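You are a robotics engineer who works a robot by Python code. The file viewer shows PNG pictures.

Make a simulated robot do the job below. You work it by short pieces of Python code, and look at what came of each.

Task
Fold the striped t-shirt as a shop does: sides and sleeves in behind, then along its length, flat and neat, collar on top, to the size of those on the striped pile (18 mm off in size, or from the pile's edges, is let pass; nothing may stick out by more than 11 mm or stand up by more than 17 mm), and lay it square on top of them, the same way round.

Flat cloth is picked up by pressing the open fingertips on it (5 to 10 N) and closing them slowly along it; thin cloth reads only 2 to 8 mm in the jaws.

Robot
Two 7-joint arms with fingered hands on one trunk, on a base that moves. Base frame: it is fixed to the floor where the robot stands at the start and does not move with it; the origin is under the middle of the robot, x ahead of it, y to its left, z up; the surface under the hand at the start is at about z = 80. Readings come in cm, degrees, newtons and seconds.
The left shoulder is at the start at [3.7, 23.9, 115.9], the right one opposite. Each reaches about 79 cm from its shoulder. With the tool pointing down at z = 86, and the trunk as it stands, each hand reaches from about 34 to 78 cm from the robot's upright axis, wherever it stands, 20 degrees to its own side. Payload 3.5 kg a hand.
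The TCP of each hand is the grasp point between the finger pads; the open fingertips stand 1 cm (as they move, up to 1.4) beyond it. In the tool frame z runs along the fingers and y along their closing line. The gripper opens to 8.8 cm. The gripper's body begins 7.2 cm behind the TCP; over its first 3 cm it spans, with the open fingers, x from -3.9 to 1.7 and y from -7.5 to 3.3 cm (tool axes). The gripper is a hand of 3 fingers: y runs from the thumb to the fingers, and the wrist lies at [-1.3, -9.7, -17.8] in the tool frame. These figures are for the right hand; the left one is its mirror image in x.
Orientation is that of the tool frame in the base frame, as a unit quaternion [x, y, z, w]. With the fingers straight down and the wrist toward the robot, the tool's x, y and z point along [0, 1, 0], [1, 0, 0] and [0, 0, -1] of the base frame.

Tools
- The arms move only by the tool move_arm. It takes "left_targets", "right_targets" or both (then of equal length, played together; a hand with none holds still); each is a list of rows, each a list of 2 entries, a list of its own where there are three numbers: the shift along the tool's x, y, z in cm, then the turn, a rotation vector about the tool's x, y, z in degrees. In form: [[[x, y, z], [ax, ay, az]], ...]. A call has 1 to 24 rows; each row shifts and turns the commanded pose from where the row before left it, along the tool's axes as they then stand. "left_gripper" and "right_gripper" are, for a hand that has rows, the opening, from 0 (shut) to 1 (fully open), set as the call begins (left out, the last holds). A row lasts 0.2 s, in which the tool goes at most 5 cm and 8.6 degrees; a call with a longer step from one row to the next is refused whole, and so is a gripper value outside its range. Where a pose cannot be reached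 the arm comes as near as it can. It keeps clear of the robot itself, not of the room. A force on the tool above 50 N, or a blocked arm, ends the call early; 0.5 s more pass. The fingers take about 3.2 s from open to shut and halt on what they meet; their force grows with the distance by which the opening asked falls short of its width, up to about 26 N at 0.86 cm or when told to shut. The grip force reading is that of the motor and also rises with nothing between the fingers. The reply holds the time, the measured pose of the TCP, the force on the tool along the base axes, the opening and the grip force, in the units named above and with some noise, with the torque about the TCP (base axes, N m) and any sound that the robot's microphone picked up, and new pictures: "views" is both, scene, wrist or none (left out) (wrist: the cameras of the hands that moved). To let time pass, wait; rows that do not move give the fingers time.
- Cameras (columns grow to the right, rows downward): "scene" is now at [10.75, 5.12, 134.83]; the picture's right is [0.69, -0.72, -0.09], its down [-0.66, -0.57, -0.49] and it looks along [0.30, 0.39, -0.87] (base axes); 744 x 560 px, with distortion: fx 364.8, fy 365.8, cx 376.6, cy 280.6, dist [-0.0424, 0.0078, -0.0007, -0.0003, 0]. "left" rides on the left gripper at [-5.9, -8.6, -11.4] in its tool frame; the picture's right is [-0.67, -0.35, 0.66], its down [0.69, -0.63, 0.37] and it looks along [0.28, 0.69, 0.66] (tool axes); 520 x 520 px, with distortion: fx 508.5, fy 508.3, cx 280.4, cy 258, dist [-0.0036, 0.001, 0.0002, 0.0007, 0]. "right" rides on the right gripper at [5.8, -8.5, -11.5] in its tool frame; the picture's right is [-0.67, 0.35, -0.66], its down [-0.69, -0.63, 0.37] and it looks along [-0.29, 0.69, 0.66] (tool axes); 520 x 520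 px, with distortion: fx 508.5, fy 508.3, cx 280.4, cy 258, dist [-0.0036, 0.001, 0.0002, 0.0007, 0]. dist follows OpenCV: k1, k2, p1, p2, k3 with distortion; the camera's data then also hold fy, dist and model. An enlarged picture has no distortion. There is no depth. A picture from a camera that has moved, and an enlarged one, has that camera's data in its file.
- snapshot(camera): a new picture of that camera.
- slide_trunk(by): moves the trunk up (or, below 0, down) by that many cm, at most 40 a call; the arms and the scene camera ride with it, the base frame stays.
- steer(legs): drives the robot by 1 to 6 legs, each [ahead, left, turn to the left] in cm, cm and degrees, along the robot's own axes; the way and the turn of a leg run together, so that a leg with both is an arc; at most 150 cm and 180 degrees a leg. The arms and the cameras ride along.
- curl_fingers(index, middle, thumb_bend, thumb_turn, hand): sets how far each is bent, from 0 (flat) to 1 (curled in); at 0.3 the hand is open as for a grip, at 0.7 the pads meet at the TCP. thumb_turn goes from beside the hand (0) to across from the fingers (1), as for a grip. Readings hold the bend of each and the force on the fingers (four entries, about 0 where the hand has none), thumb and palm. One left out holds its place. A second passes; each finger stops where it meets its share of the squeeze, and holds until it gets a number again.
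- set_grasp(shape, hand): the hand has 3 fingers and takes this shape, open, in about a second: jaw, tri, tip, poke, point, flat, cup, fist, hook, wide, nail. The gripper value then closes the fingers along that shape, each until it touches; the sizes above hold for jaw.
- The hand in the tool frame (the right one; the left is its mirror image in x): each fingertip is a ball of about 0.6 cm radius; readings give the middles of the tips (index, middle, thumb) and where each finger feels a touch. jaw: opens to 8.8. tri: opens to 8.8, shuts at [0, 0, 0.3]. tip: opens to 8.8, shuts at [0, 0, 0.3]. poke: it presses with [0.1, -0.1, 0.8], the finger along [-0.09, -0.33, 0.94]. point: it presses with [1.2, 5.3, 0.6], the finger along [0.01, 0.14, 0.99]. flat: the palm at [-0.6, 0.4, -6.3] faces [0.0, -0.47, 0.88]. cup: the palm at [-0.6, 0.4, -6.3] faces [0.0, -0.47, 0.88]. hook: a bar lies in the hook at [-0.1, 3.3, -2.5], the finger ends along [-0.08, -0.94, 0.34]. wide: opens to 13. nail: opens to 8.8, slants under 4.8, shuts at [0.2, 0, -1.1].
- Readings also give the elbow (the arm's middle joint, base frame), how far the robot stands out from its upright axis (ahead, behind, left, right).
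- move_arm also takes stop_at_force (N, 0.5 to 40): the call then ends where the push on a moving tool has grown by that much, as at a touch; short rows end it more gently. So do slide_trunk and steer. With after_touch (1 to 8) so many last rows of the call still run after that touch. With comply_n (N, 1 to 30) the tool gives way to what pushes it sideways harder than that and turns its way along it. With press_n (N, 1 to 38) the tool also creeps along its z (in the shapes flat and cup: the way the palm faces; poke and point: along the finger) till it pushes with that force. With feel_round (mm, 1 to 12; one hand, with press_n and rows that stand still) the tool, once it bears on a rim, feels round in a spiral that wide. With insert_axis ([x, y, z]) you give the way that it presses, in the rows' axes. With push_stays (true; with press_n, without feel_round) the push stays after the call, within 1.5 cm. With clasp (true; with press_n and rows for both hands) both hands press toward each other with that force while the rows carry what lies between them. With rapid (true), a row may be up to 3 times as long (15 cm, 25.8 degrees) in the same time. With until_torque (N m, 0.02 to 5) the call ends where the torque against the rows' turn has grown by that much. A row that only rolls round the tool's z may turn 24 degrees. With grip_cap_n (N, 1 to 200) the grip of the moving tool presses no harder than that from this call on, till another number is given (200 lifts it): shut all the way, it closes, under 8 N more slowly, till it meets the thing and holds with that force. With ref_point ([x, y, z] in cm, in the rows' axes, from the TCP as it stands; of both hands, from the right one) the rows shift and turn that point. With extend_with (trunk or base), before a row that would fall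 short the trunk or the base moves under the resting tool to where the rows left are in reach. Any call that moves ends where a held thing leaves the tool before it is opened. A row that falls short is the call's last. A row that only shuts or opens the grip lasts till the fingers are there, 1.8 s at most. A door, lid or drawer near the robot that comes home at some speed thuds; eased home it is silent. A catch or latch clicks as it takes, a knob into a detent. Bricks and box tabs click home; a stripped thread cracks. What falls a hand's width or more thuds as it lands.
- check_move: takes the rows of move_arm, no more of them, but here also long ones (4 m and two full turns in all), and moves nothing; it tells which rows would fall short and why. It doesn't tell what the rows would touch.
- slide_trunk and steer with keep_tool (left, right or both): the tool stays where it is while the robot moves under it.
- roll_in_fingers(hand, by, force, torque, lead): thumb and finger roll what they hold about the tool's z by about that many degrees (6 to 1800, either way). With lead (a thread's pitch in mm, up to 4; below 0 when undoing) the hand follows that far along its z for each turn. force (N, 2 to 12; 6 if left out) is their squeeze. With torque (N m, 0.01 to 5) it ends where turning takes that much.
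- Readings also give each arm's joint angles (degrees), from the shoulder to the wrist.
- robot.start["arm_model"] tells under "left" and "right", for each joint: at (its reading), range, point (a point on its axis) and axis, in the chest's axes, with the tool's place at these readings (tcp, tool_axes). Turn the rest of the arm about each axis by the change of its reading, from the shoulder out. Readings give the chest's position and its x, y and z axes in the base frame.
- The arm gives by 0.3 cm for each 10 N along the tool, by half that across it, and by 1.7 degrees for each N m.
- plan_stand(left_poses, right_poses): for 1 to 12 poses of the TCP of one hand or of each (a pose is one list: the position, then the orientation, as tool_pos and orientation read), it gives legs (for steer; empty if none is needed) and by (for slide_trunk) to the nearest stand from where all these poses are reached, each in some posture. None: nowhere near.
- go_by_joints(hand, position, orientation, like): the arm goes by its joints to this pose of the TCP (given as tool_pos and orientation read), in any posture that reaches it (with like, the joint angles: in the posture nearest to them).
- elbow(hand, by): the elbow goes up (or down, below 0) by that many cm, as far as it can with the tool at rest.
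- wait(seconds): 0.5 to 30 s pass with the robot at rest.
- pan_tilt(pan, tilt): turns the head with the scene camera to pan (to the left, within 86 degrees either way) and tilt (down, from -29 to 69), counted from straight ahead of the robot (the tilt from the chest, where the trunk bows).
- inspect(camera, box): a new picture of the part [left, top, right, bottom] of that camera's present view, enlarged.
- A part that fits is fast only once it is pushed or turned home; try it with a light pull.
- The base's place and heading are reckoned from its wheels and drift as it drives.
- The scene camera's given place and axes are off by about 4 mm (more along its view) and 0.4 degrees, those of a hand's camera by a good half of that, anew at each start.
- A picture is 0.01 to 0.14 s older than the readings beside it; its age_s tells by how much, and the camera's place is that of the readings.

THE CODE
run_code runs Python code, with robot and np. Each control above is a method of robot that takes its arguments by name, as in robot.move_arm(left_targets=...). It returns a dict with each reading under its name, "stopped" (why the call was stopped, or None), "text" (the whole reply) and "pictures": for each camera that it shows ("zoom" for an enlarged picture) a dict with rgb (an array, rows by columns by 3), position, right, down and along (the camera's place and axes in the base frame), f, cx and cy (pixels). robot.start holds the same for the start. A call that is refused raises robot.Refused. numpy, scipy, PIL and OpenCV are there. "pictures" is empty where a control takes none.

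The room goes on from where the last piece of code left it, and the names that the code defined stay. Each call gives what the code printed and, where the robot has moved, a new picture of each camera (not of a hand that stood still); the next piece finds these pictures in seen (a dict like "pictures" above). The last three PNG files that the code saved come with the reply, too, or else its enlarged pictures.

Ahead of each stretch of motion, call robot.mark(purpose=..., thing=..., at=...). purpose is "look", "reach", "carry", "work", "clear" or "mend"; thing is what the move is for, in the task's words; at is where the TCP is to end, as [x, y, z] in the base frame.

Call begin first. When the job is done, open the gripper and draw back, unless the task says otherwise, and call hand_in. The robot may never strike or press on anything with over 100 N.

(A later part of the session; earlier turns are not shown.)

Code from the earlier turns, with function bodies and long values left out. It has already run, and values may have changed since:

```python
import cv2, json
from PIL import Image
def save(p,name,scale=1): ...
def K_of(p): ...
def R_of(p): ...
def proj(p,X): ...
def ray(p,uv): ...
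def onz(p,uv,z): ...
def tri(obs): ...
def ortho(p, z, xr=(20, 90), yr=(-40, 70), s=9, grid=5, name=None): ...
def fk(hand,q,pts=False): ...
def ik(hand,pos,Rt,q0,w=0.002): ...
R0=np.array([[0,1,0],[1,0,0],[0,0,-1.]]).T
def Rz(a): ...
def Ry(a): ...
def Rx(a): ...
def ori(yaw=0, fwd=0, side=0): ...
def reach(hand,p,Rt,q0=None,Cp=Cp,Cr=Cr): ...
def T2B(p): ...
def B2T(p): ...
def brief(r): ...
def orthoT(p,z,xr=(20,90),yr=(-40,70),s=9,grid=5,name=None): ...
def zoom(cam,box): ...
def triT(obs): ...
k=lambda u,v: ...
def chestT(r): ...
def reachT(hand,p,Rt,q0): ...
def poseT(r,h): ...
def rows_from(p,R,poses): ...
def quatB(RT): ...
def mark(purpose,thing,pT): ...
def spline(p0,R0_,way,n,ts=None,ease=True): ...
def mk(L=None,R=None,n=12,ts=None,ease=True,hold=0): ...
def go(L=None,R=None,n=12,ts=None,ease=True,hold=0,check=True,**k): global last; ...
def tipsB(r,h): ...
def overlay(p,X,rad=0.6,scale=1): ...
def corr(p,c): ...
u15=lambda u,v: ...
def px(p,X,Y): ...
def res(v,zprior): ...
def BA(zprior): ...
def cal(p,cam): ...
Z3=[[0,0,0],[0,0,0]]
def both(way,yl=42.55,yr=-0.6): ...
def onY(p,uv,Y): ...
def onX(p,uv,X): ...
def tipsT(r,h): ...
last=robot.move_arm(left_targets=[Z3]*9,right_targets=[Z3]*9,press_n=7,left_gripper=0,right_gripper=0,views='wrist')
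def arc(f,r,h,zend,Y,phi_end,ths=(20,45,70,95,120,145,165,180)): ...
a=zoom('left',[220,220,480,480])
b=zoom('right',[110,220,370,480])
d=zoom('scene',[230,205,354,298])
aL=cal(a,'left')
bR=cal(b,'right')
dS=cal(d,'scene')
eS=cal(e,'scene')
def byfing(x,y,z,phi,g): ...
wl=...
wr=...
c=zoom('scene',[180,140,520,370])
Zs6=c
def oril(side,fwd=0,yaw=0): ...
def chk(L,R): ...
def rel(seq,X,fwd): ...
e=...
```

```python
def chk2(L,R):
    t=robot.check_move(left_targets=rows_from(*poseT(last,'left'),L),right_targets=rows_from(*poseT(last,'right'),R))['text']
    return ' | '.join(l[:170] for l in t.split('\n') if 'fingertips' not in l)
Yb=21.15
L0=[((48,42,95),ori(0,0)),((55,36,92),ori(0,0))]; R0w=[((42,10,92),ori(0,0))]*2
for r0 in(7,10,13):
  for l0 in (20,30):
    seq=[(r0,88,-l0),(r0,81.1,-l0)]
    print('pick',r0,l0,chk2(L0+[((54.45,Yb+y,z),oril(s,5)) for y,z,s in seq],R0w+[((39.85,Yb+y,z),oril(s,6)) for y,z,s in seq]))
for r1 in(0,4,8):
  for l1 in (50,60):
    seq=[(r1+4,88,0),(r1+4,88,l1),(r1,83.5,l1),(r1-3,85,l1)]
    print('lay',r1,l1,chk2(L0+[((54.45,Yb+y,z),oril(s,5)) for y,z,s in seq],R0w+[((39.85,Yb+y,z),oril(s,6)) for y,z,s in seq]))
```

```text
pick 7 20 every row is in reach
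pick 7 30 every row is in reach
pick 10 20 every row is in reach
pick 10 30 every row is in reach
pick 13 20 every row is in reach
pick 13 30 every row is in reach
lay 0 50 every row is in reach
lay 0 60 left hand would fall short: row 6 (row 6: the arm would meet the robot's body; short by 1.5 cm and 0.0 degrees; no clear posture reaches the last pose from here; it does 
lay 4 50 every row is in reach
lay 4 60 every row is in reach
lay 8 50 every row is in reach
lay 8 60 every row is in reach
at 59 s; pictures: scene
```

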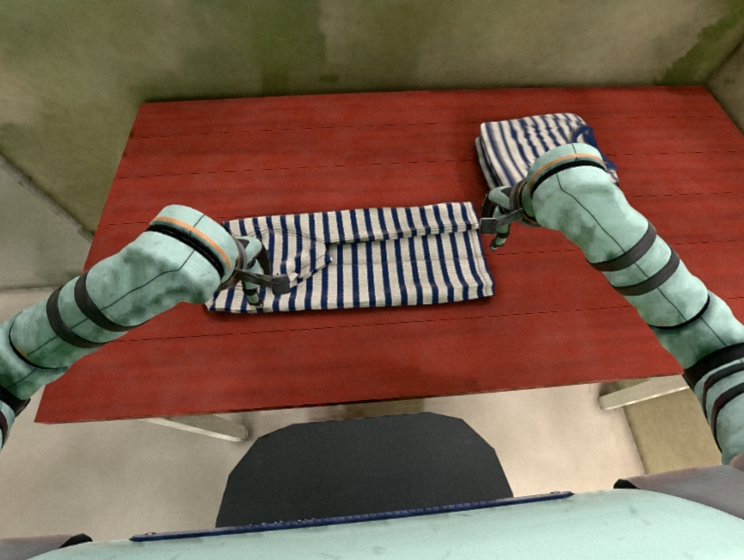

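```python
for r0 in(17,20.3):
  for l0 in (15,22,30):
    seq=[(r0,88,-l0),(r0,81.1,-l0)]
    print('pick',r0,l0,chk2(L0+[((54.45,Yb+y,z),oril(s,5)) for y,z,s in seq],R0w+[((39.85,Yb+y,z),oril(s,6)) for y,z,s in seq]))
for X in (53,51,49,46,42):
    seq=[(10,88,0),(10,85,0)]
    print('gap',X,chk2(L0+[((X,Yb+y,z),oril(s,5)) for y,z,s in seq],R0w+[((39.85,Yb+y,z),oril(s,6)) for y,z,s in seq]))
q=np.array(last['right_joint angles'])
for r0,l0 in((5,10),(13,30),(20.3,22),(20.3,30)):
    q,e,el=reachT('right',(39.85,Yb+r0,81.1),oril(-l0,6),q); print(r0,l0,'%.1f'%e,q.round(0),el.round(0))
```

```text
pick 17 15 every row is in reach
pick 17 22 right hand would fall short: row 3, 4 (row 3: the arm would meet the robot's body; short by 0.5 cm and 0.0 degrees; no clear posture reaches the last pose from here; it d
pick 17 30 right hand would fall short: row 3, 4 (row 3: the arm would meet the robot's body; short by 2.4 cm and 3.0 degrees; no clear posture reaches the last pose from here; it d
pick 20.3 15 right hand would fall short: row 3, 4 (row 3: the arm would meet the robot's body; short by 1.6 cm and 1.0 degrees; no clear posture reaches the last pose from here; it d
pick 20.3 22 right hand would fall short: row 3, 4 (row 3: the arm would meet the robot's body; short by 3.3 cm and 2.0 degrees; no clear posture reaches the last pose from here; it d
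pick 20.3 30 right hand would fall short: row 3, 4 (row 3: the arm would meet the robot's body; short by 5.3 cm and 5.0 degrees; no clear posture reaches the last pose from here; it d
gap 53 every row is in reach
gap 51 every row is in reach
gap 49 every row is in reach
gap 46 left hand would fall short: row 3, 4 (row 3: the arm would meet the other arm; short by 2.1 cm and 1.0 degrees; another posture of the arm reaches the last pose; with ext | right hand would fall short: row 3, 4 (row 3: the arm would meet the other arm; short by 2.0 cm and 1.0 degrees; the last pose is in reach with the trunk moved by 5.0 cm;
gap 42 left hand would fall short: row 3 (row 3: the arm would meet the other arm; short by 4.2 cm and 1.0 degrees; another posture of the arm reaches the last pose; with extend | right hand would fall short: row 3 (row 3: the arm would meet the other arm; short by 5.3 cm and 1.0 degrees; the last pose is in reach with the trunk moved by 5.0 cm; wi
5 10 0.0 [  38.    2.  -60.  101.   31. -132.  109.] [22.  1. 90.]
13 30 0.0 [  52.  -21.  -62.   64.   33. -139.  110.] [22. 13. 96.]
20.3 22 1.4 [  86.  -21.  -90.   54.   74. -115.  128.] [ 28.  17. 106.]
20.3 30 3.0 [  86.  -21.  -90.   54.   76. -119.  126.] [ 28.  17. 106.]
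at 59 s; pictures: scene
```

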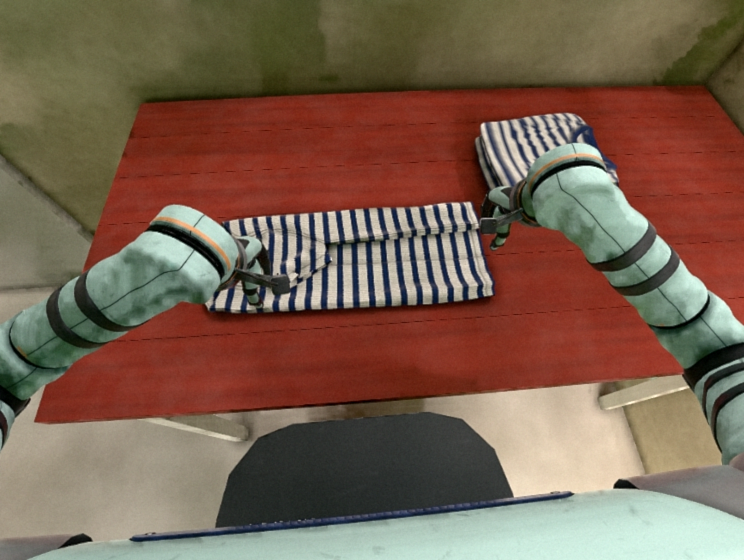

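```python
mark('reach','shoulder corners of the striped t-shirt',(55.5,41.5,81.1))
last=robot.steer(legs=[[0,8.5,0]]); brief(last)
go(L=[((47,45,89.5),oril(-14,0)),((55.6,44.5,87.5),oril(-30,6))],R=[((40.5,26,89),oril(-10,0)),((37.8,38.5,88),oril(-24,5))],n=12,left_gripper=0.38,right_gripper=0.38,views='wrist')
c=zoom('scene',[200,150,400,350]); save(c,'a.png',1.3)
```

```text
t=60.2 stopped=None base=[-4.17, 29.13, 8.7] trunk=[-23.5, 22.0]
 l T=[37.78, 42.92, 87.82] F=[-0.6, -1.1, 0.7] open=4.35 gf=0.1 ff=[0.1, 0.0, 0.0, 0.1, 0.0, 0.0] q=[38, 42, -42, 134, 80, -133, 117]
 r T=[44.55, 6.86, 87.1] F=[0.6, 0.7, 0.7] open=2.84 gf=0.1 ff=[0.0, 0.0, 0.0, 0.0, 0.1, 0.1] q=[28, 44, -21, 124, 72, -117, 83]

t=63.7 stopped=None base=[-4.17, 29.13, 8.7] trunk=[-23.5, 22.0]
 l T=[55.57, 44.54, 87.48] F=[-0.2, -1.4, 1.0] open=3.51 gf=0.0 ff=[0.0, 0.0, 0.0, 0.1, 0.0, 0.0] q=[32, 37, -22, 104, 56, -69, 69]
 r T=[37.83, 38.63, 87.99] F=[1.2, 0.2, -1.1] open=3.36 gf=0.2 ff=[0.1, 0.0, 0.0, 0.1, 0.1, 0.0] q=[91, 0, -89, 92, 104, -146, 159]
at 64 s; pictures: scene, right, left, a.png
```

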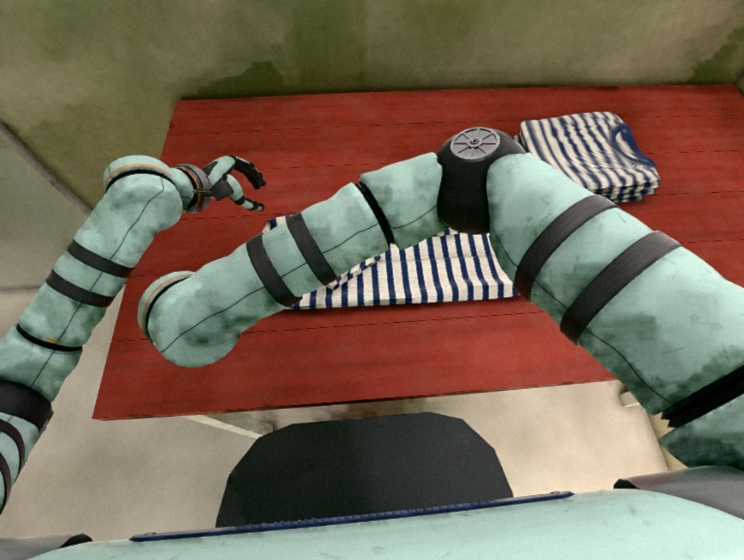

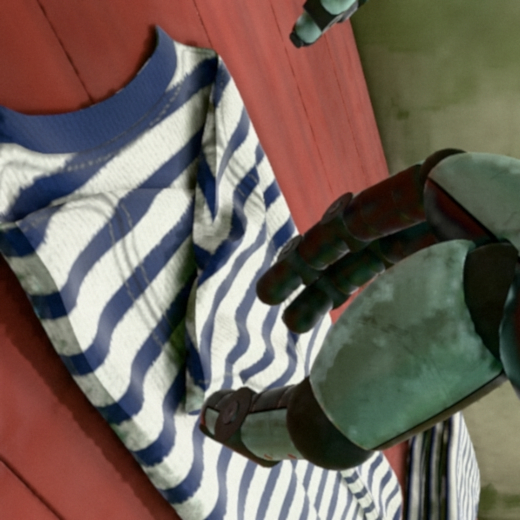

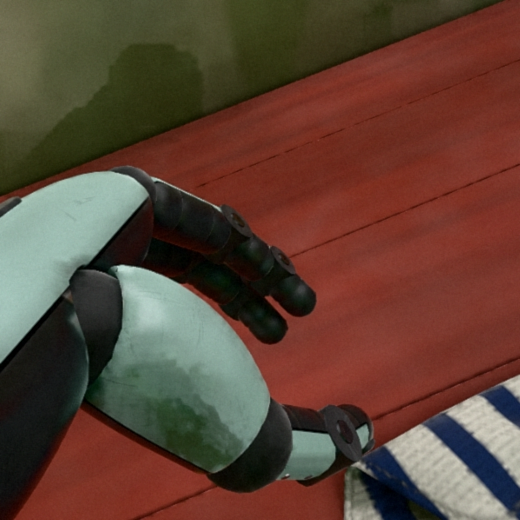

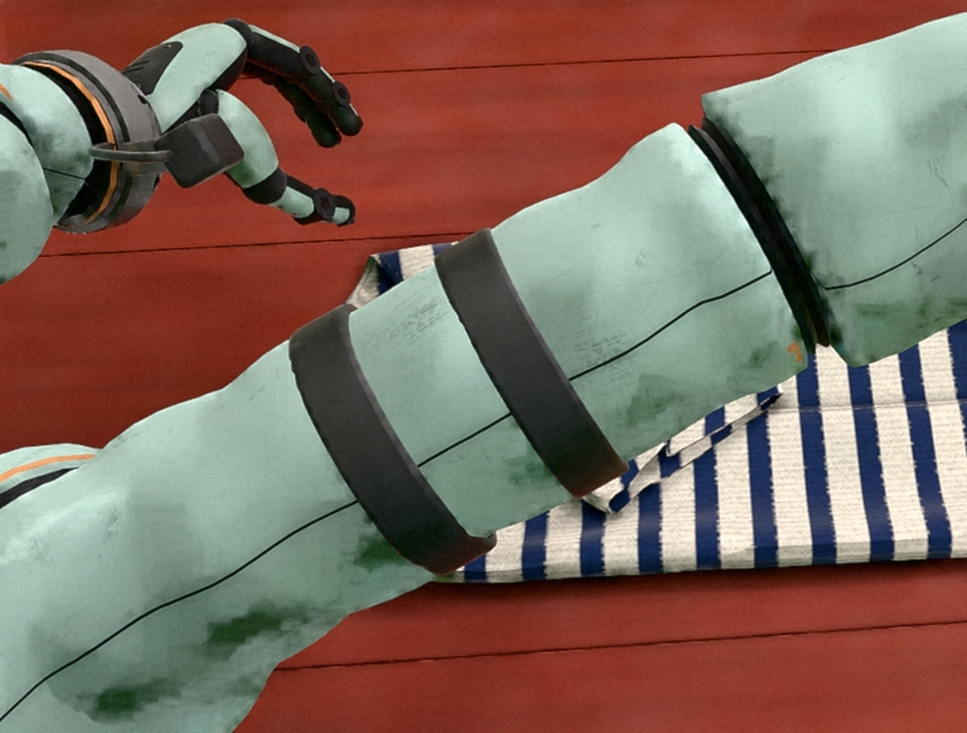

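```python
Rc=cal(last['pictures']['right'],'right'); Lc=cal(last['pictures']['left'],'left'); Sc=cal(c,'scene'); S6=cal(Zs6,'scene')
a=zoom('right',[0,0,330,330]); save(a,'a.png',1.8); aR=cal(a,'right')
i1=orthoT(Rc,81.2,xr=(34,60),yr=(28,50),s=28,grid=1); i2=orthoT(Lc,81.2,xr=(34,60),yr=(28,50),s=28,grid=1)
Image.fromarray(np.hstack([i1,i2])).save('b.png')
print('far corner'); triT([(Rc,(218,55)),(Lc,(352,466)),(Sc,(376/1.3,255/1.3))])
triT([(Rc,(218,55)),(S6,(143/1.5,318/1.5))])
print('sleeve tip'); triT([(Rc,(188,412)),(Sc,(612/1.3,514/1.3))])
print(tipsT(last,'left').round(2),tipsT(last,'right').round(2))
```

```text
far corner
[55.08 44.37 81.27] [[-0.5, 0.7], [1.3, -2.8], [-1.8, 0.6]]
[54.94 44.43 81.4 ] [[0.1, -0.3], [0.2, 0.2]]
sleeve tip
[39.78 32.89 81.15] [[-1.0, 1.4], [-0.4, -1.1]]
[[57.86 44.07 87.69]
 [57.89 45.27 86.94]
 [53.16 44.29 87.1 ]] [[40.11 39.05 87.7 ]
 [40.13 37.73 88.19]
 [35.52 38.42 87.6 ]]
at 64 s; pictures: a.png, b.png
```

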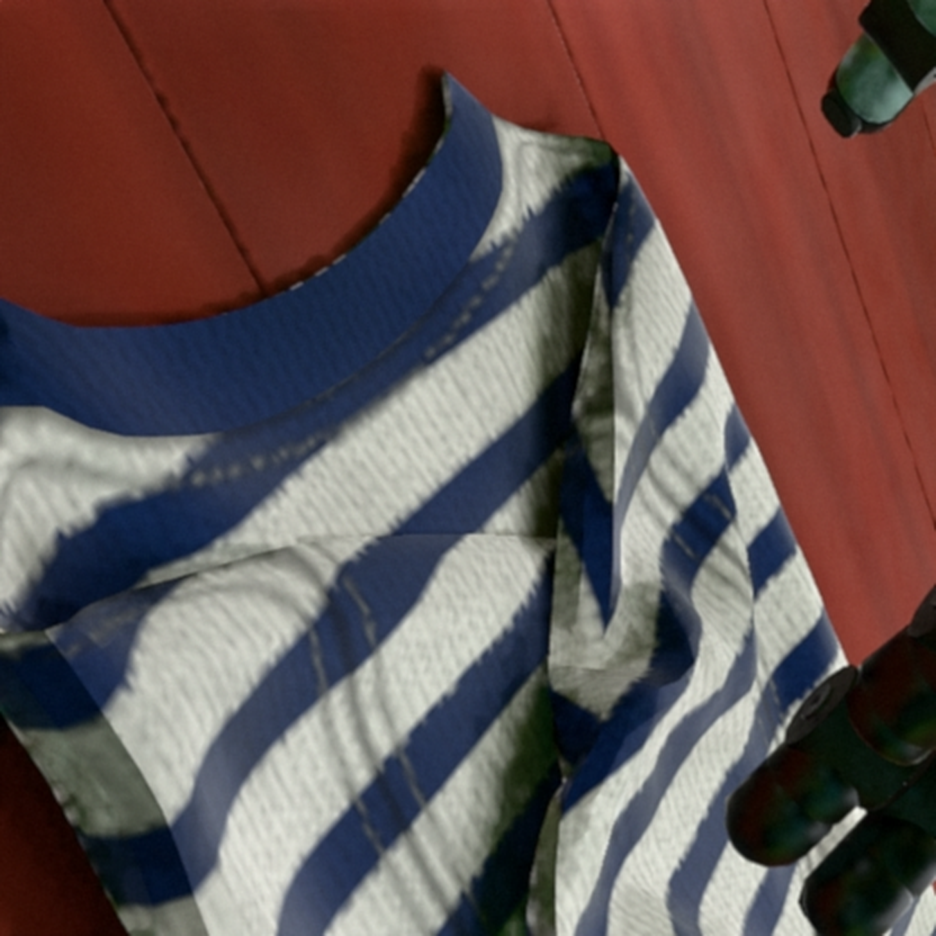

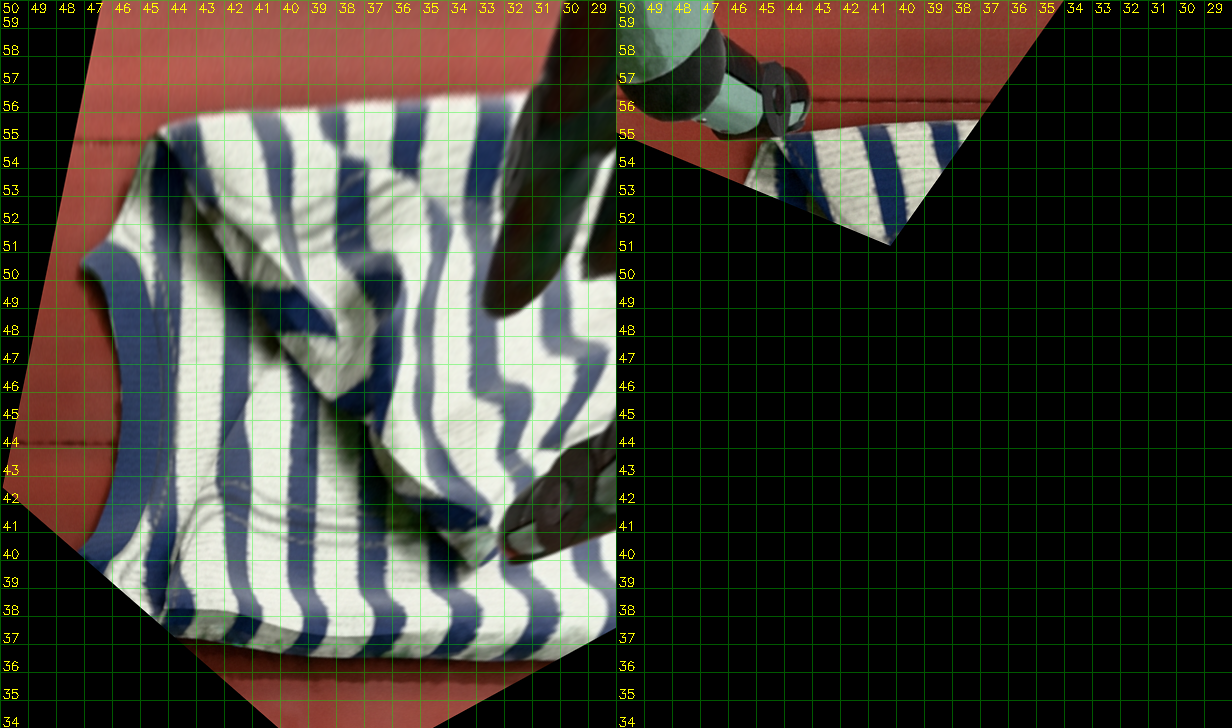

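```python
def bytip(h,idx,pos,R,tips=None):
    t=np.array(last[h+'_fingertips'][idx] if tips is None else tips); return (np.array(pos,float)-R@t,R)
RL=oril(-30,8); RR=oril(-30,4.5)
wl=[bytip('left',2,(52.8,41.8,84),RL),bytip('left',2,(52.8,41.4,81.15),RL)]
wr=[bytip('right',0,(39.8,41.7,84),RR),bytip('right',0,(39.8,41.8,81.15),RR)]
go(L=wl,R=wr,n=7)
print(tipsT(last,'left').round(2),tipsT(last,'right').round(2))
last=robot.move_arm(left_targets=[Z3]*6,right_targets=[Z3]*6,press_n=5,views='wrist'); brief(last)
print(tipsT(last,'left').round(2),tipsT(last,'right').round(2))
```

```text
t=65.7 stopped=None base=[-4.17, 29.13, 8.7] trunk=[-23.5, 22.0]
 l T=[55.21, 41.65, 81.68] F=[-0.4, -0.8, 1.6] open=3.51 gf=0.0 ff=[0.1, 0.0, 0.0, 0.0, 0.0, 0.1] q=[28, 30, -26, 99, 42, -59, 67]
 r T=[37.48, 41.45, 81.5] F=[0.7, 1.4, -0.8] open=3.36 gf=0.1 ff=[0.1, 0.0, 0.0, 0.0, 0.1, 0.0] q=[84, -12, -93, 72, 92, -139, 146]

[[57.5  41.22 81.98]
 [57.53 42.42 81.21]
 [52.99 41.41 81.3 ]] [[39.76 41.83 81.15]
 [39.78 40.56 81.77]
 [35.16 41.2  81.16]]
t=67.4 stopped=None base=[-4.17, 29.13, 8.7] trunk=[-23.5, 22.0]
 l T=[55.2, 41.51, 81.5] F=[1.2, -0.3, 3.6] open=3.54 gf=0.0 ff=[0.1, 0.0, 0.0, 0.0, 0.0, 0.0] q=[28, 29, -26, 98, 42, -59, 67]
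 r T=[37.57, 41.24, 81.31] F=[0.9, 3.1, 5.2] open=3.31 gf=0.2 ff=[0.0, 0.0, 0.0, 0.1, 0.0, 0.1] q=[83, -12, -93, 72, 91, -139, 146]

[[57.49 41.08 81.8 ]
 [57.51 42.28 81.03]
 [52.98 41.27 81.12]] [[39.79 41.6  80.91]
 [39.87 40.36 81.59]
 [35.26 40.99 80.96]]
at 67 s; pictures: scene, right, left
```

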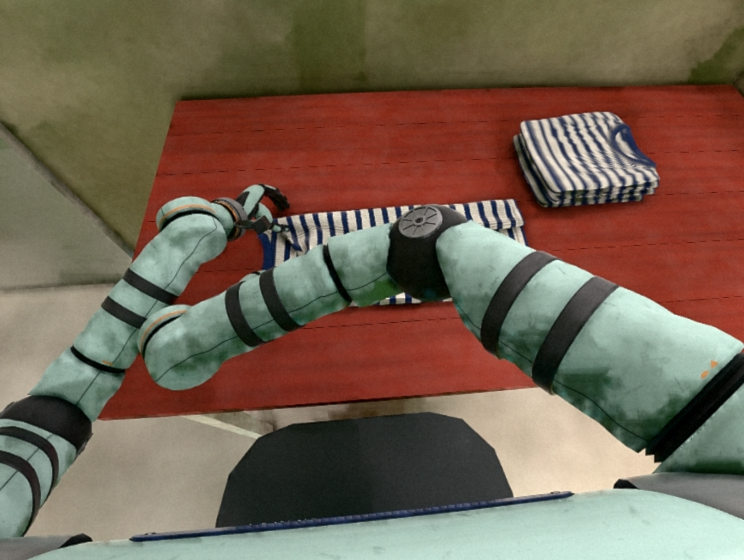

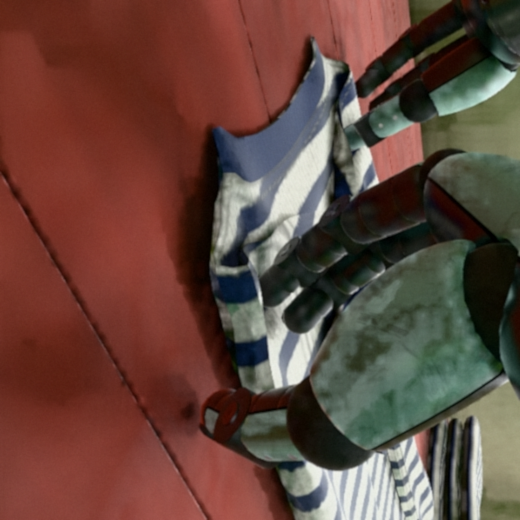

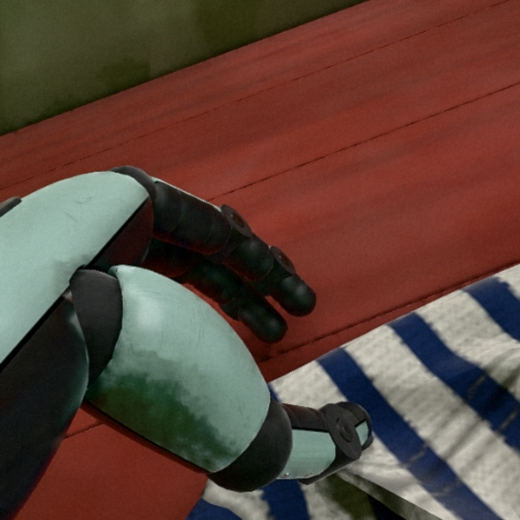

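```python
tl=tipsT(last,'left')[2]; tr=tipsT(last,'right')[0]
RL=oril(-30,2.5); RR=oril(-30,8.5)
go(L=[bytip('left',2,tl,RL)],R=[bytip('right',0,tr,RR)],n=2,press_n=5)
print(tipsT(last,'left').round(2),tipsT(last,'right').round(2))
pl,Rl=poseT(last,'left'); pr,Rr=poseT(last,'right')
go(L=[(pl+[-1.6,0,0],Rl)],R=[(pr+[1.6,0,0],Rr)],n=6,ease=False,hold=5,press_n=5,left_gripper=0,right_gripper=0,views='wrist')
print(tipsT(last,'left').round(2),tipsT(last,'right').round(2))
a=zoom('right',[150,20,480,480]); b=zoom('left',[200,240,480,520])
Image.fromarray(np.hstack([cv2.resize(b['rgb'].astype(np.uint8),None,fx=1.5,fy=1.5),cv2.resize(a['rgb'].astype(np.uint8),None,fx=1.5,fy=1.5)])).save('a.png')
```

```text
t=68.3 stopped=None base=[-4.17, 29.12, 8.7] trunk=[-23.5, 22.0]
 l T=[55.32, 41.44, 81.39] F=[0.1, 0.2, 7.3] open=3.36 gf=0.1 ff=[0.0, 1.0, 0.0, 0.0, 0.1, 0.0] q=[32, 31, -27, 96, 52, -62, 64]
 r T=[37.49, 41.23, 81.21] F=[1.7, 1.7, 6.8] open=3.36 gf=0.0 ff=[0.0, 0.1, 0.0, 0.0, 6.1, 0.0] q=[83, -12, -96, 74, 89, -140, 148]

[[57.6  40.89 81.5 ]
 [57.63 42.09 80.74]
 [53.04 41.25 81.08]] [[39.84 41.64 80.9 ]
 [39.8  40.43 81.61]
 [35.28 40.83 80.75]]
t=71.0 stopped=None base=[-4.17, 29.12, 8.7] trunk=[-23.5, 22.0]
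 l T=[53.67, 41.47, 81.59] F=[2.2, -0.8, 6.3] open=0.0 gf=26.3 ff=[0.1, 3.9, 0.0, 0.0, 0.0, 0.0] q=[29, 32, -27, 100, 50, -63, 66]
 r T=[39.11, 41.23, 81.36] F=[0.8, 0.0, 6.4] open=0.0 gf=26.1 ff=[0.1, 0.0, 0.0, 0.0, 0.0, 0.0] q=[84, -12, -95, 72, 86, -136, 143]

[[54.   40.74 81.56]
 [53.86 42.16 80.71]
 [53.17 41.24 81.21]] [[39.7  41.5  80.78]
 [39.51 40.25 81.46]
 [38.54 41.03 80.9 ]]
at 73 s; pictures: scene, right, left, a.png
```

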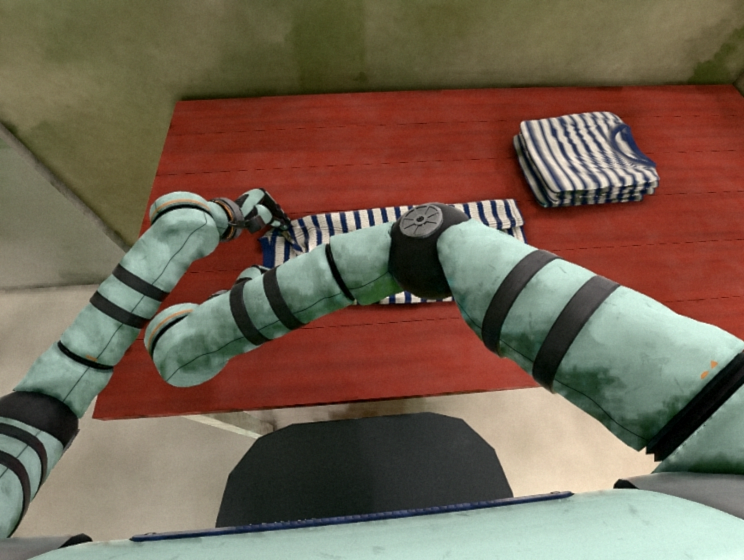

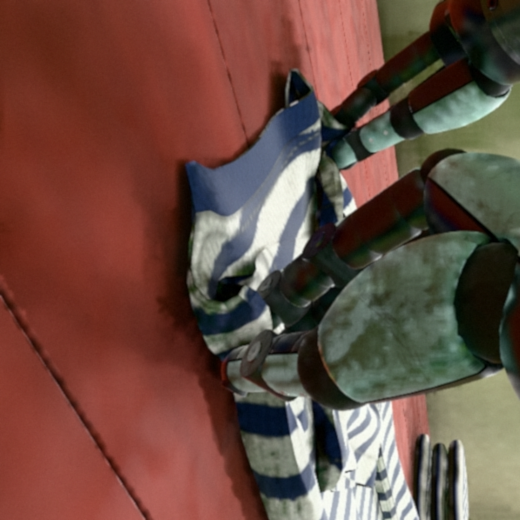

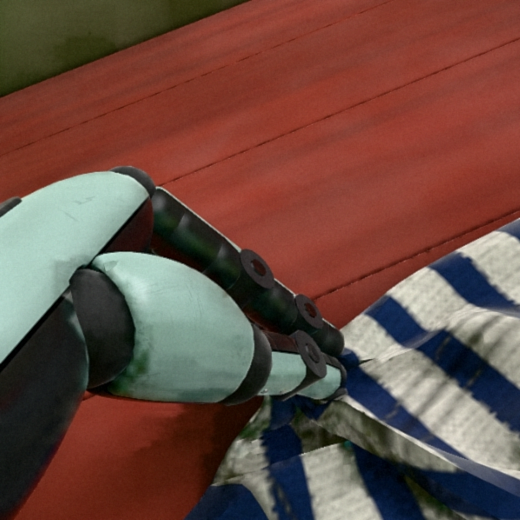

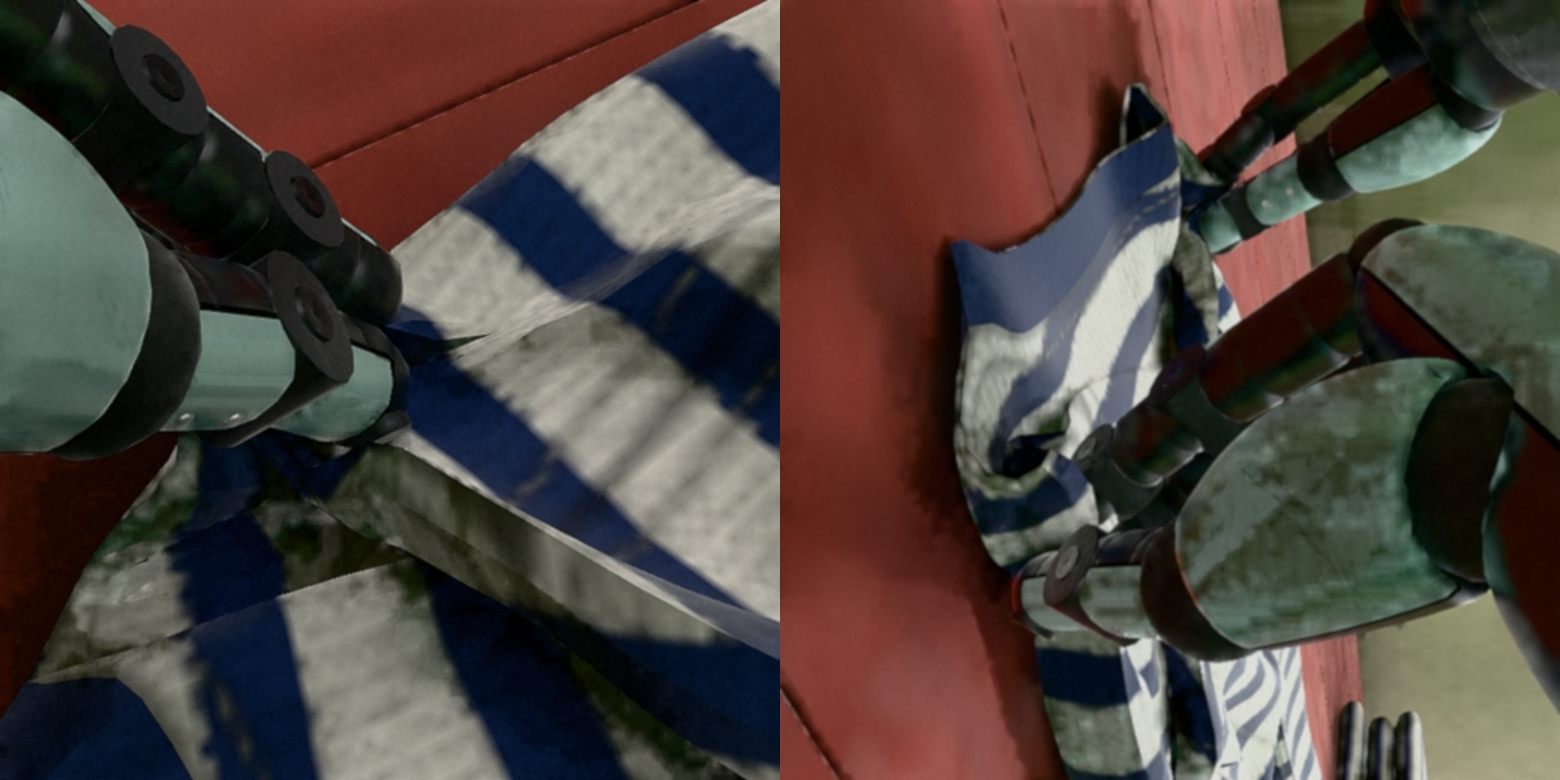

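```python
mark('work','striped t-shirt: fold along its length',(54.3,3,83.5))
go(L=[((54.0,41.2,83.3),oril(-24,1)),((54.3,40.3,85.5),oril(-8,0))],R=[((39.1,41.1,83.2),oril(-24,9)),((39.2,40.3,85.4),oril(-8,10))],n=6,views='wrist')
a=zoom('right',[100,0,520,420]); b=zoom('left',[160,160,520,520])
Image.fromarray(np.hstack([cv2.resize(b['rgb'].astype(np.uint8),None,fx=1.5,fy=1.5),cv2.resize(a['rgb'].astype(np.uint8),None,fx=1.5,fy=1.5)])).save('a.png')
```

```text
t=75.1 stopped=None base=[-4.17, 29.12, 8.7] trunk=[-23.5, 22.0]
 l T=[54.37, 40.27, 85.17] F=[0.2, -0.4, 0.7] open=0.0 gf=11.7 ff=[0.1, 0.0, 0.0, 0.1, 0.1, 0.0] q=[42, 29, -33, 102, 51, -96, 80]
 r T=[39.2, 40.2, 85.17] F=[1.1, 0.0, -1.9] open=0.0 gf=25.9 ff=[0.0, 0.0, 0.0, 0.0, 0.0, 0.0] q=[84, 4, -90, 97, 77, -130, 155]
at 75 s; pictures: scene, right, left, a.png
```

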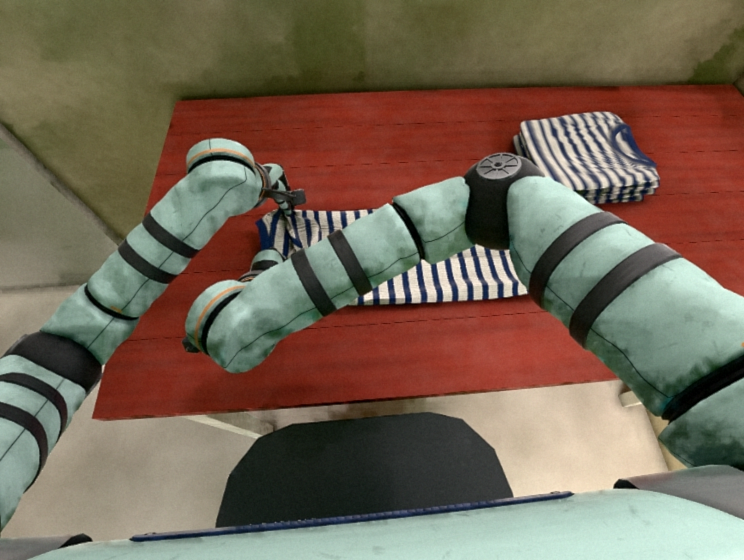

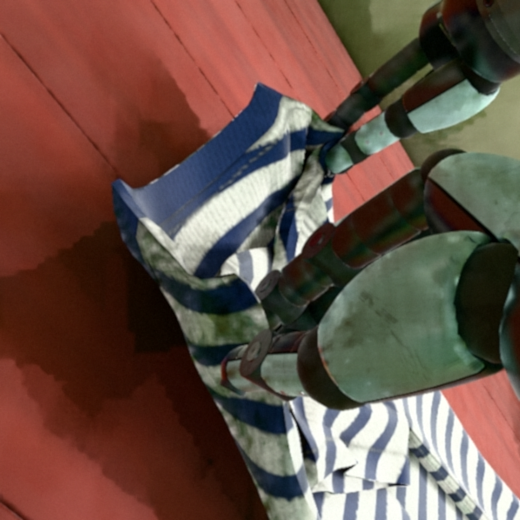

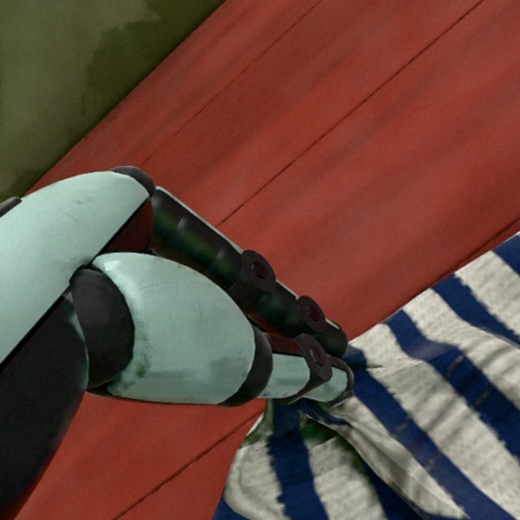

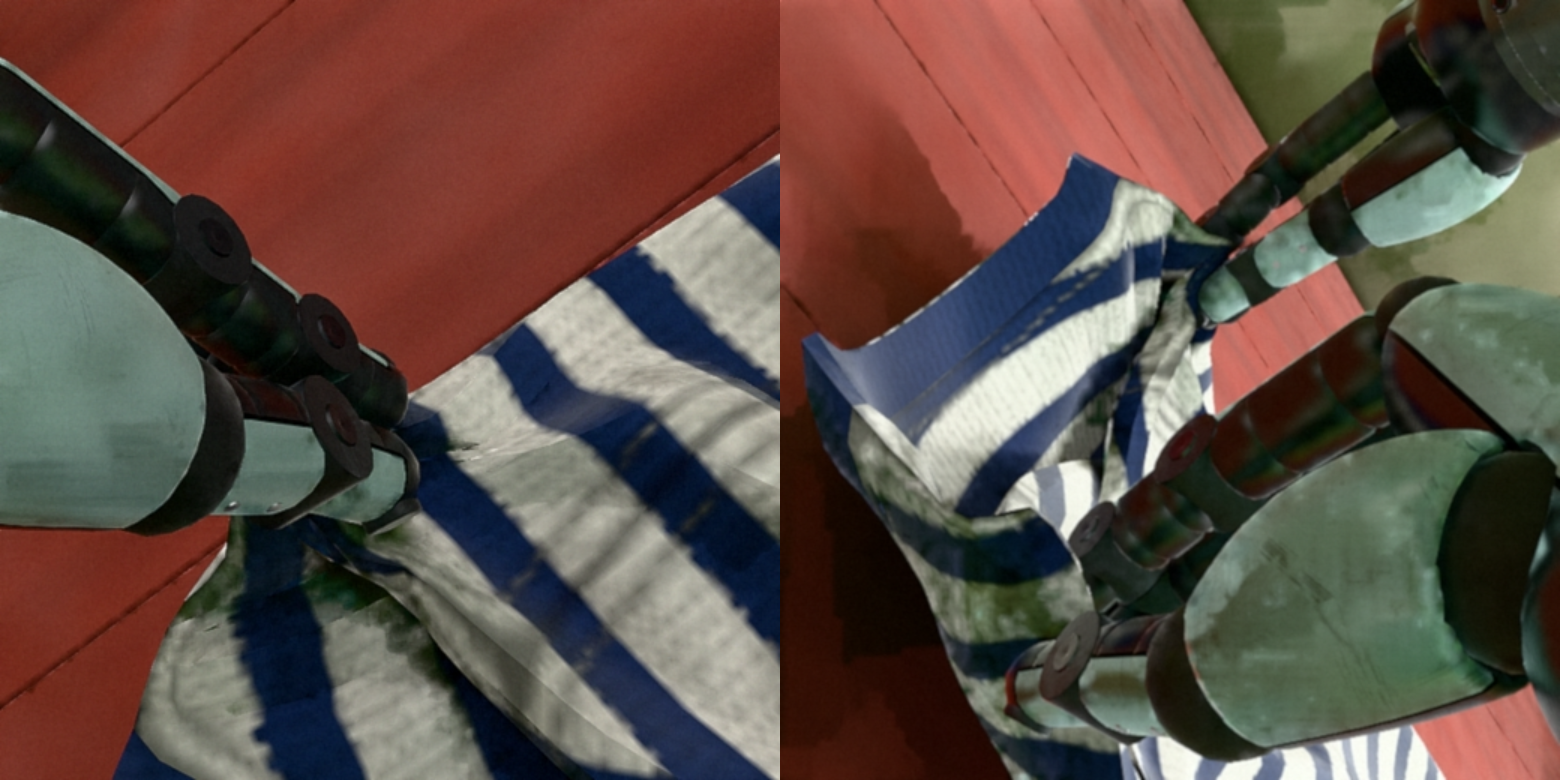

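```python
go(L=[((54.8,39.2,87.8),oril(20,-1)),((55.1,37.5,89.3),oril(50,-2))],R=[((38.8,39.2,87.8),oril(20,12)),((38.5,37.5,89.3),oril(50,13))],n=10,views='wrist')
c=zoom('scene',[200,130,560,350]); save(c,'a.png',1.4)
```

```text
t=78.2 stopped=None base=[-4.17, 29.12, 8.7] trunk=[-23.5, 22.0]
 l T=[55.09, 37.52, 89.36] F=[0.6, 0.3, -0.3] open=0.0 gf=11.9 ff=[0.0, 0.0, 0.0, 0.0, 0.0, 0.0] q=[62, 6, -50, 73, 46, -148, 88]
 r T=[38.49, 37.38, 89.27] F=[-1.5, 0.5, -0.5] open=0.0 gf=25.6 ff=[0.0, 0.0, 0.1, 0.0, 0.0, 0.0] q=[49, 30, -76, 125, 10, -85, 154]
at 78 s; pictures: scene, right, left, a.png
```

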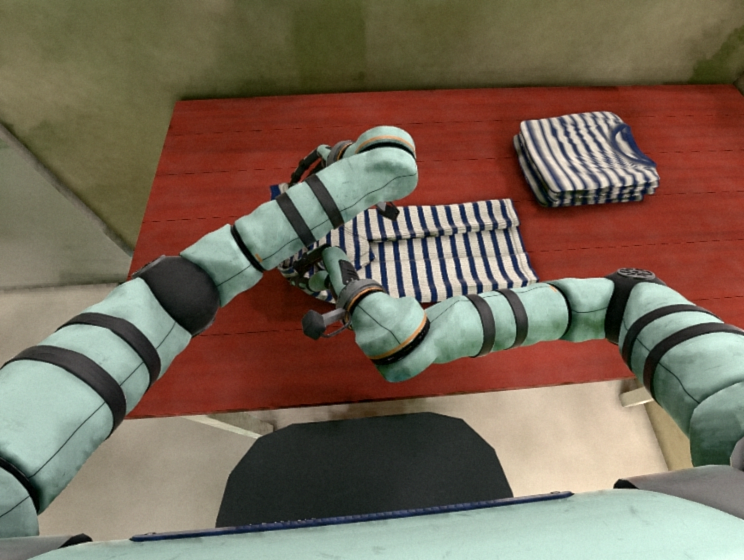

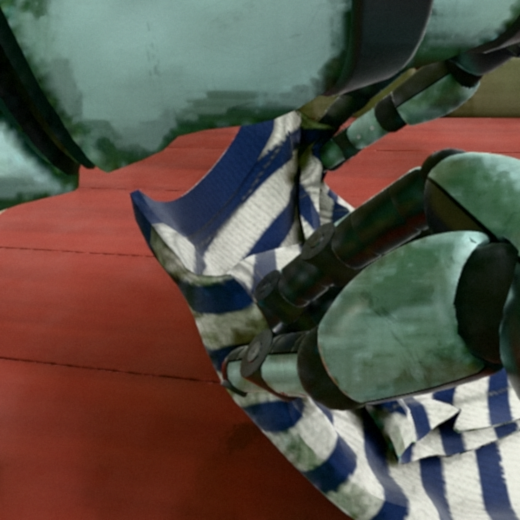

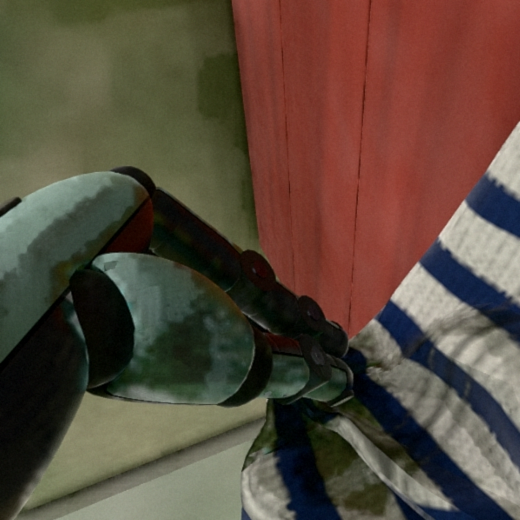

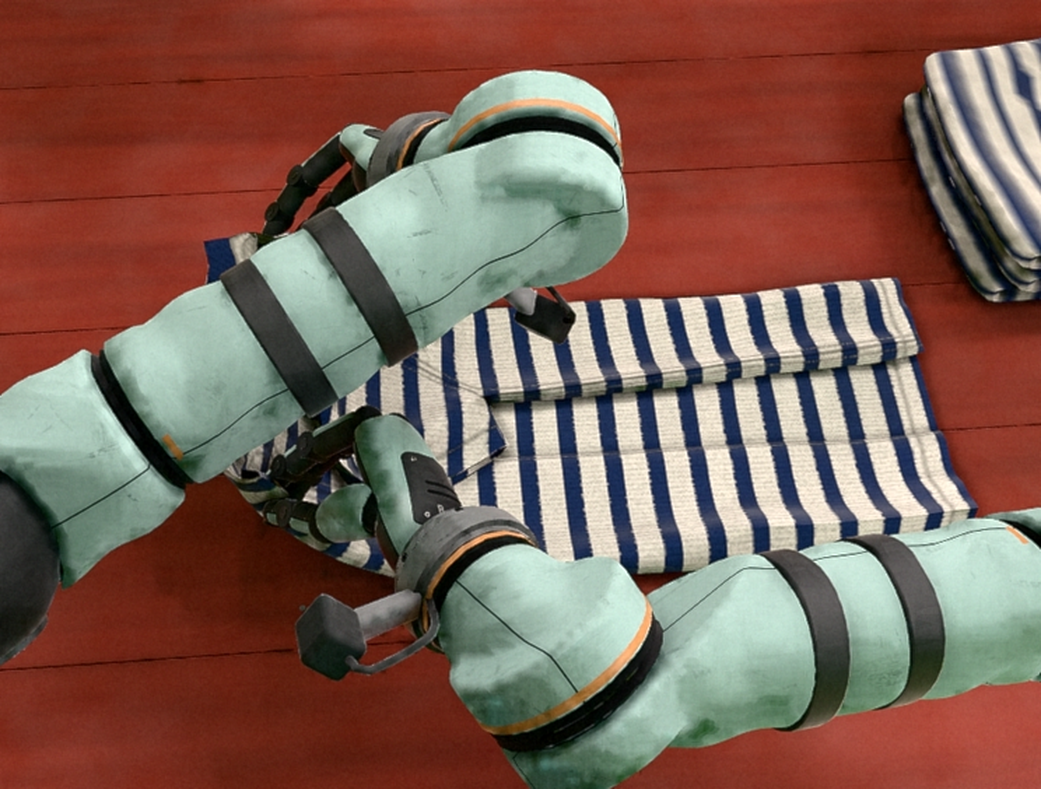

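```python
Zh0=cal(c,'scene'); print('hem corners', B2T(onz(Zh0,[(893/1.4,279/1.4),(937/1.4,432/1.4)],81)).round(2))
last=robot.steer(legs=[[0,-12,0]]); brief(last)
c=zoom('scene',[150,130,510,350]); save(c,'a.png',1.4); orthoT(cal(c,'scene'),81,xr=(30,66),yr=(-10,48),s=18,grid=2,name='b.png')
```

```text
hem corners [[56.81 -1.71 81.  ]
 [44.61 -1.33 81.  ]]
t=80.1 stopped=None base=[-2.64, 17.48, 8.4] trunk=[-23.5, 22.0]
 l T=[55.06, 25.86, 89.35] F=[1.7, 1.0, 0.4] open=0.0 gf=11.8 ff=[0.0, 0.1, 0.0, 0.1, 0.0, 0.0] q=[62, 6, -50, 73, 46, -148, 88]
 r T=[38.47, 25.7, 89.27] F=[0.1, -0.8, -0.2] open=0.0 gf=25.8 ff=[0.1, 0.0, 0.0, 0.1, 0.0, 0.0] q=[49, 30, -76, 125, 10, -85, 154]
at 80 s; pictures: scene, right, left, a.png, b.png
```

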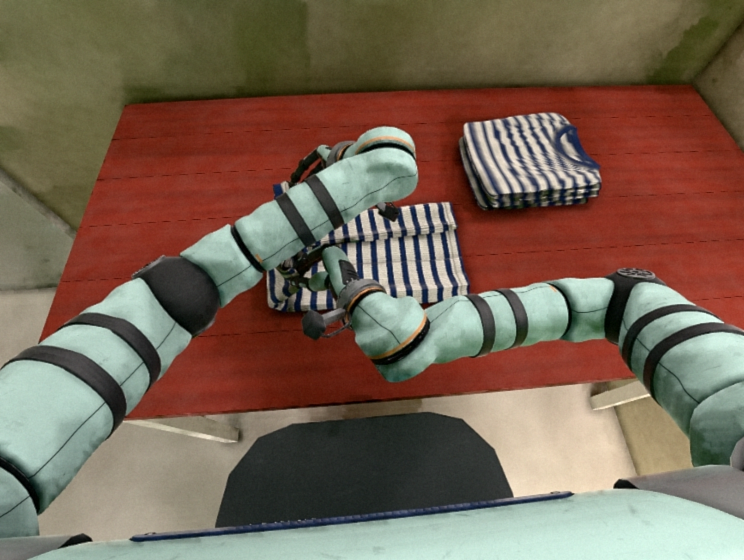

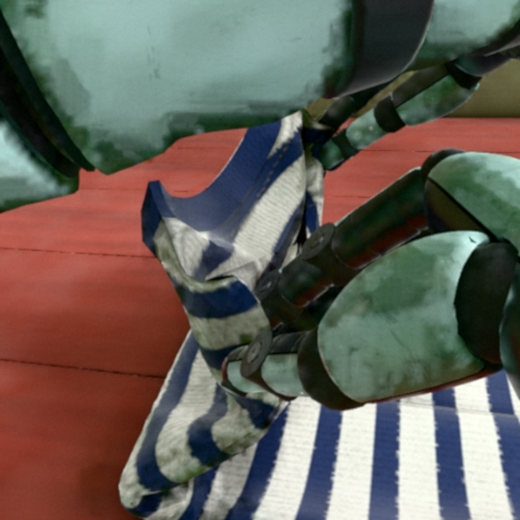

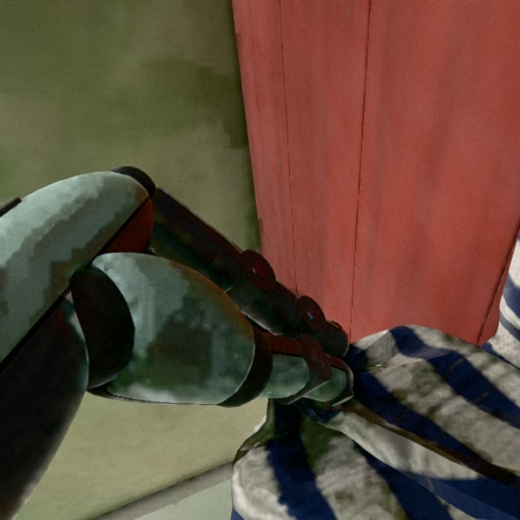

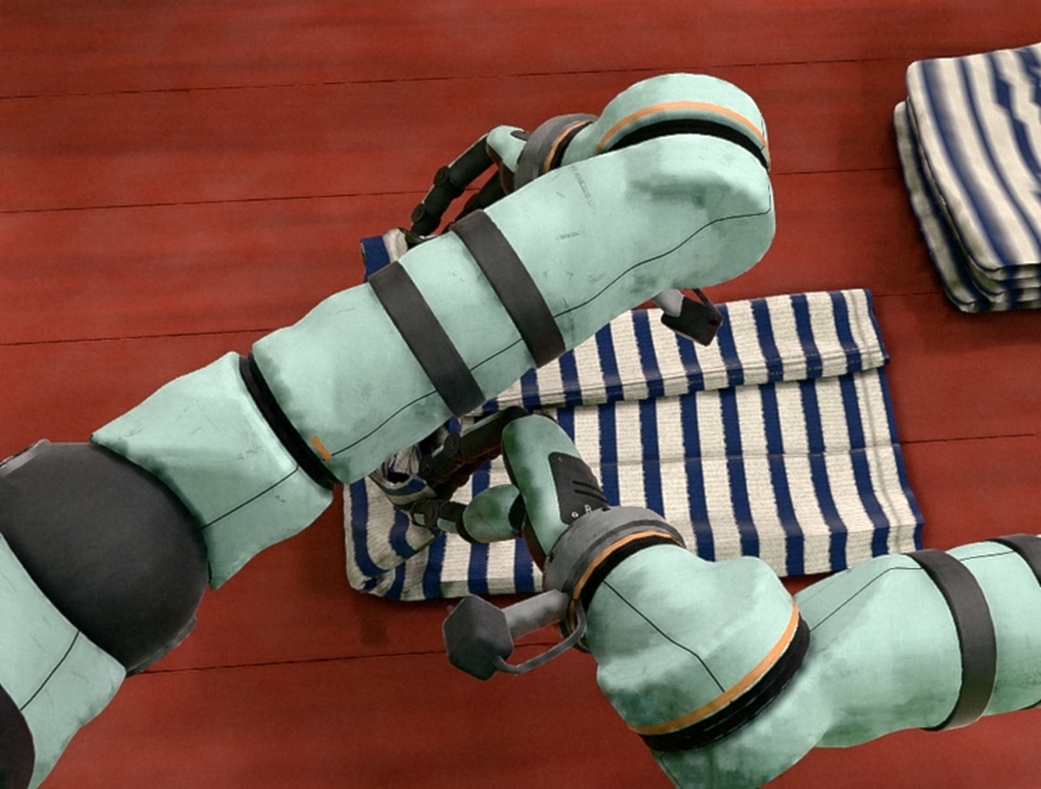

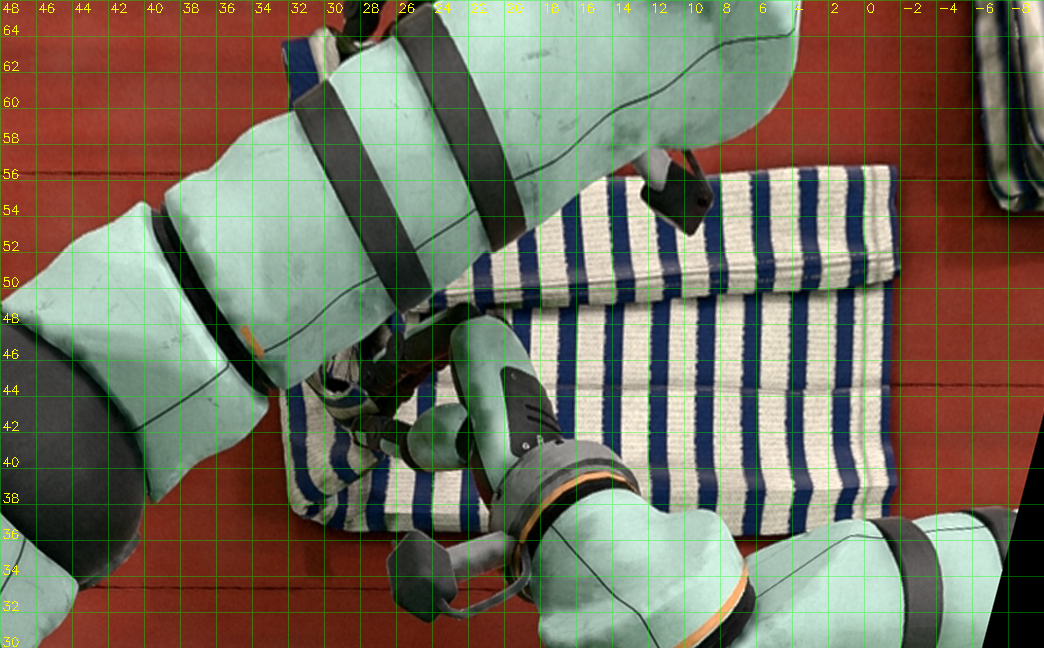

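```python
last=robot.steer(legs=[[0,-17.3,0]]); brief(last)
c=zoom('scene',[130,130,490,350]); save(c,'a.png',1.4); orthoT(cal(c,'scene'),81,xr=(30,66),yr=(-16,32),s=20,grid=2,name='b.png')
```

```text
t=82.5 stopped=None base=[-0.01, 0.04, 8.5] trunk=[-23.5, 22.0]
 l T=[55.16, 7.93, 89.35] F=[1.1, -0.9, -1.4] open=0.0 gf=12.0 ff=[0.0, 0.1, 0.1, 0.0, 0.1, 0.0] q=[62, 6, -50, 73, 46, -148, 88]
 r T=[38.57, 7.78, 89.27] F=[0.3, 0.2, 0.0] open=0.0 gf=25.8 ff=[0.0, 0.0, 0.0, 0.0, 0.1, 0.0] q=[49, 30, -76, 125, 10, -85, 154]
at 82 s; pictures: scene, right, left, a.png, b.png
```

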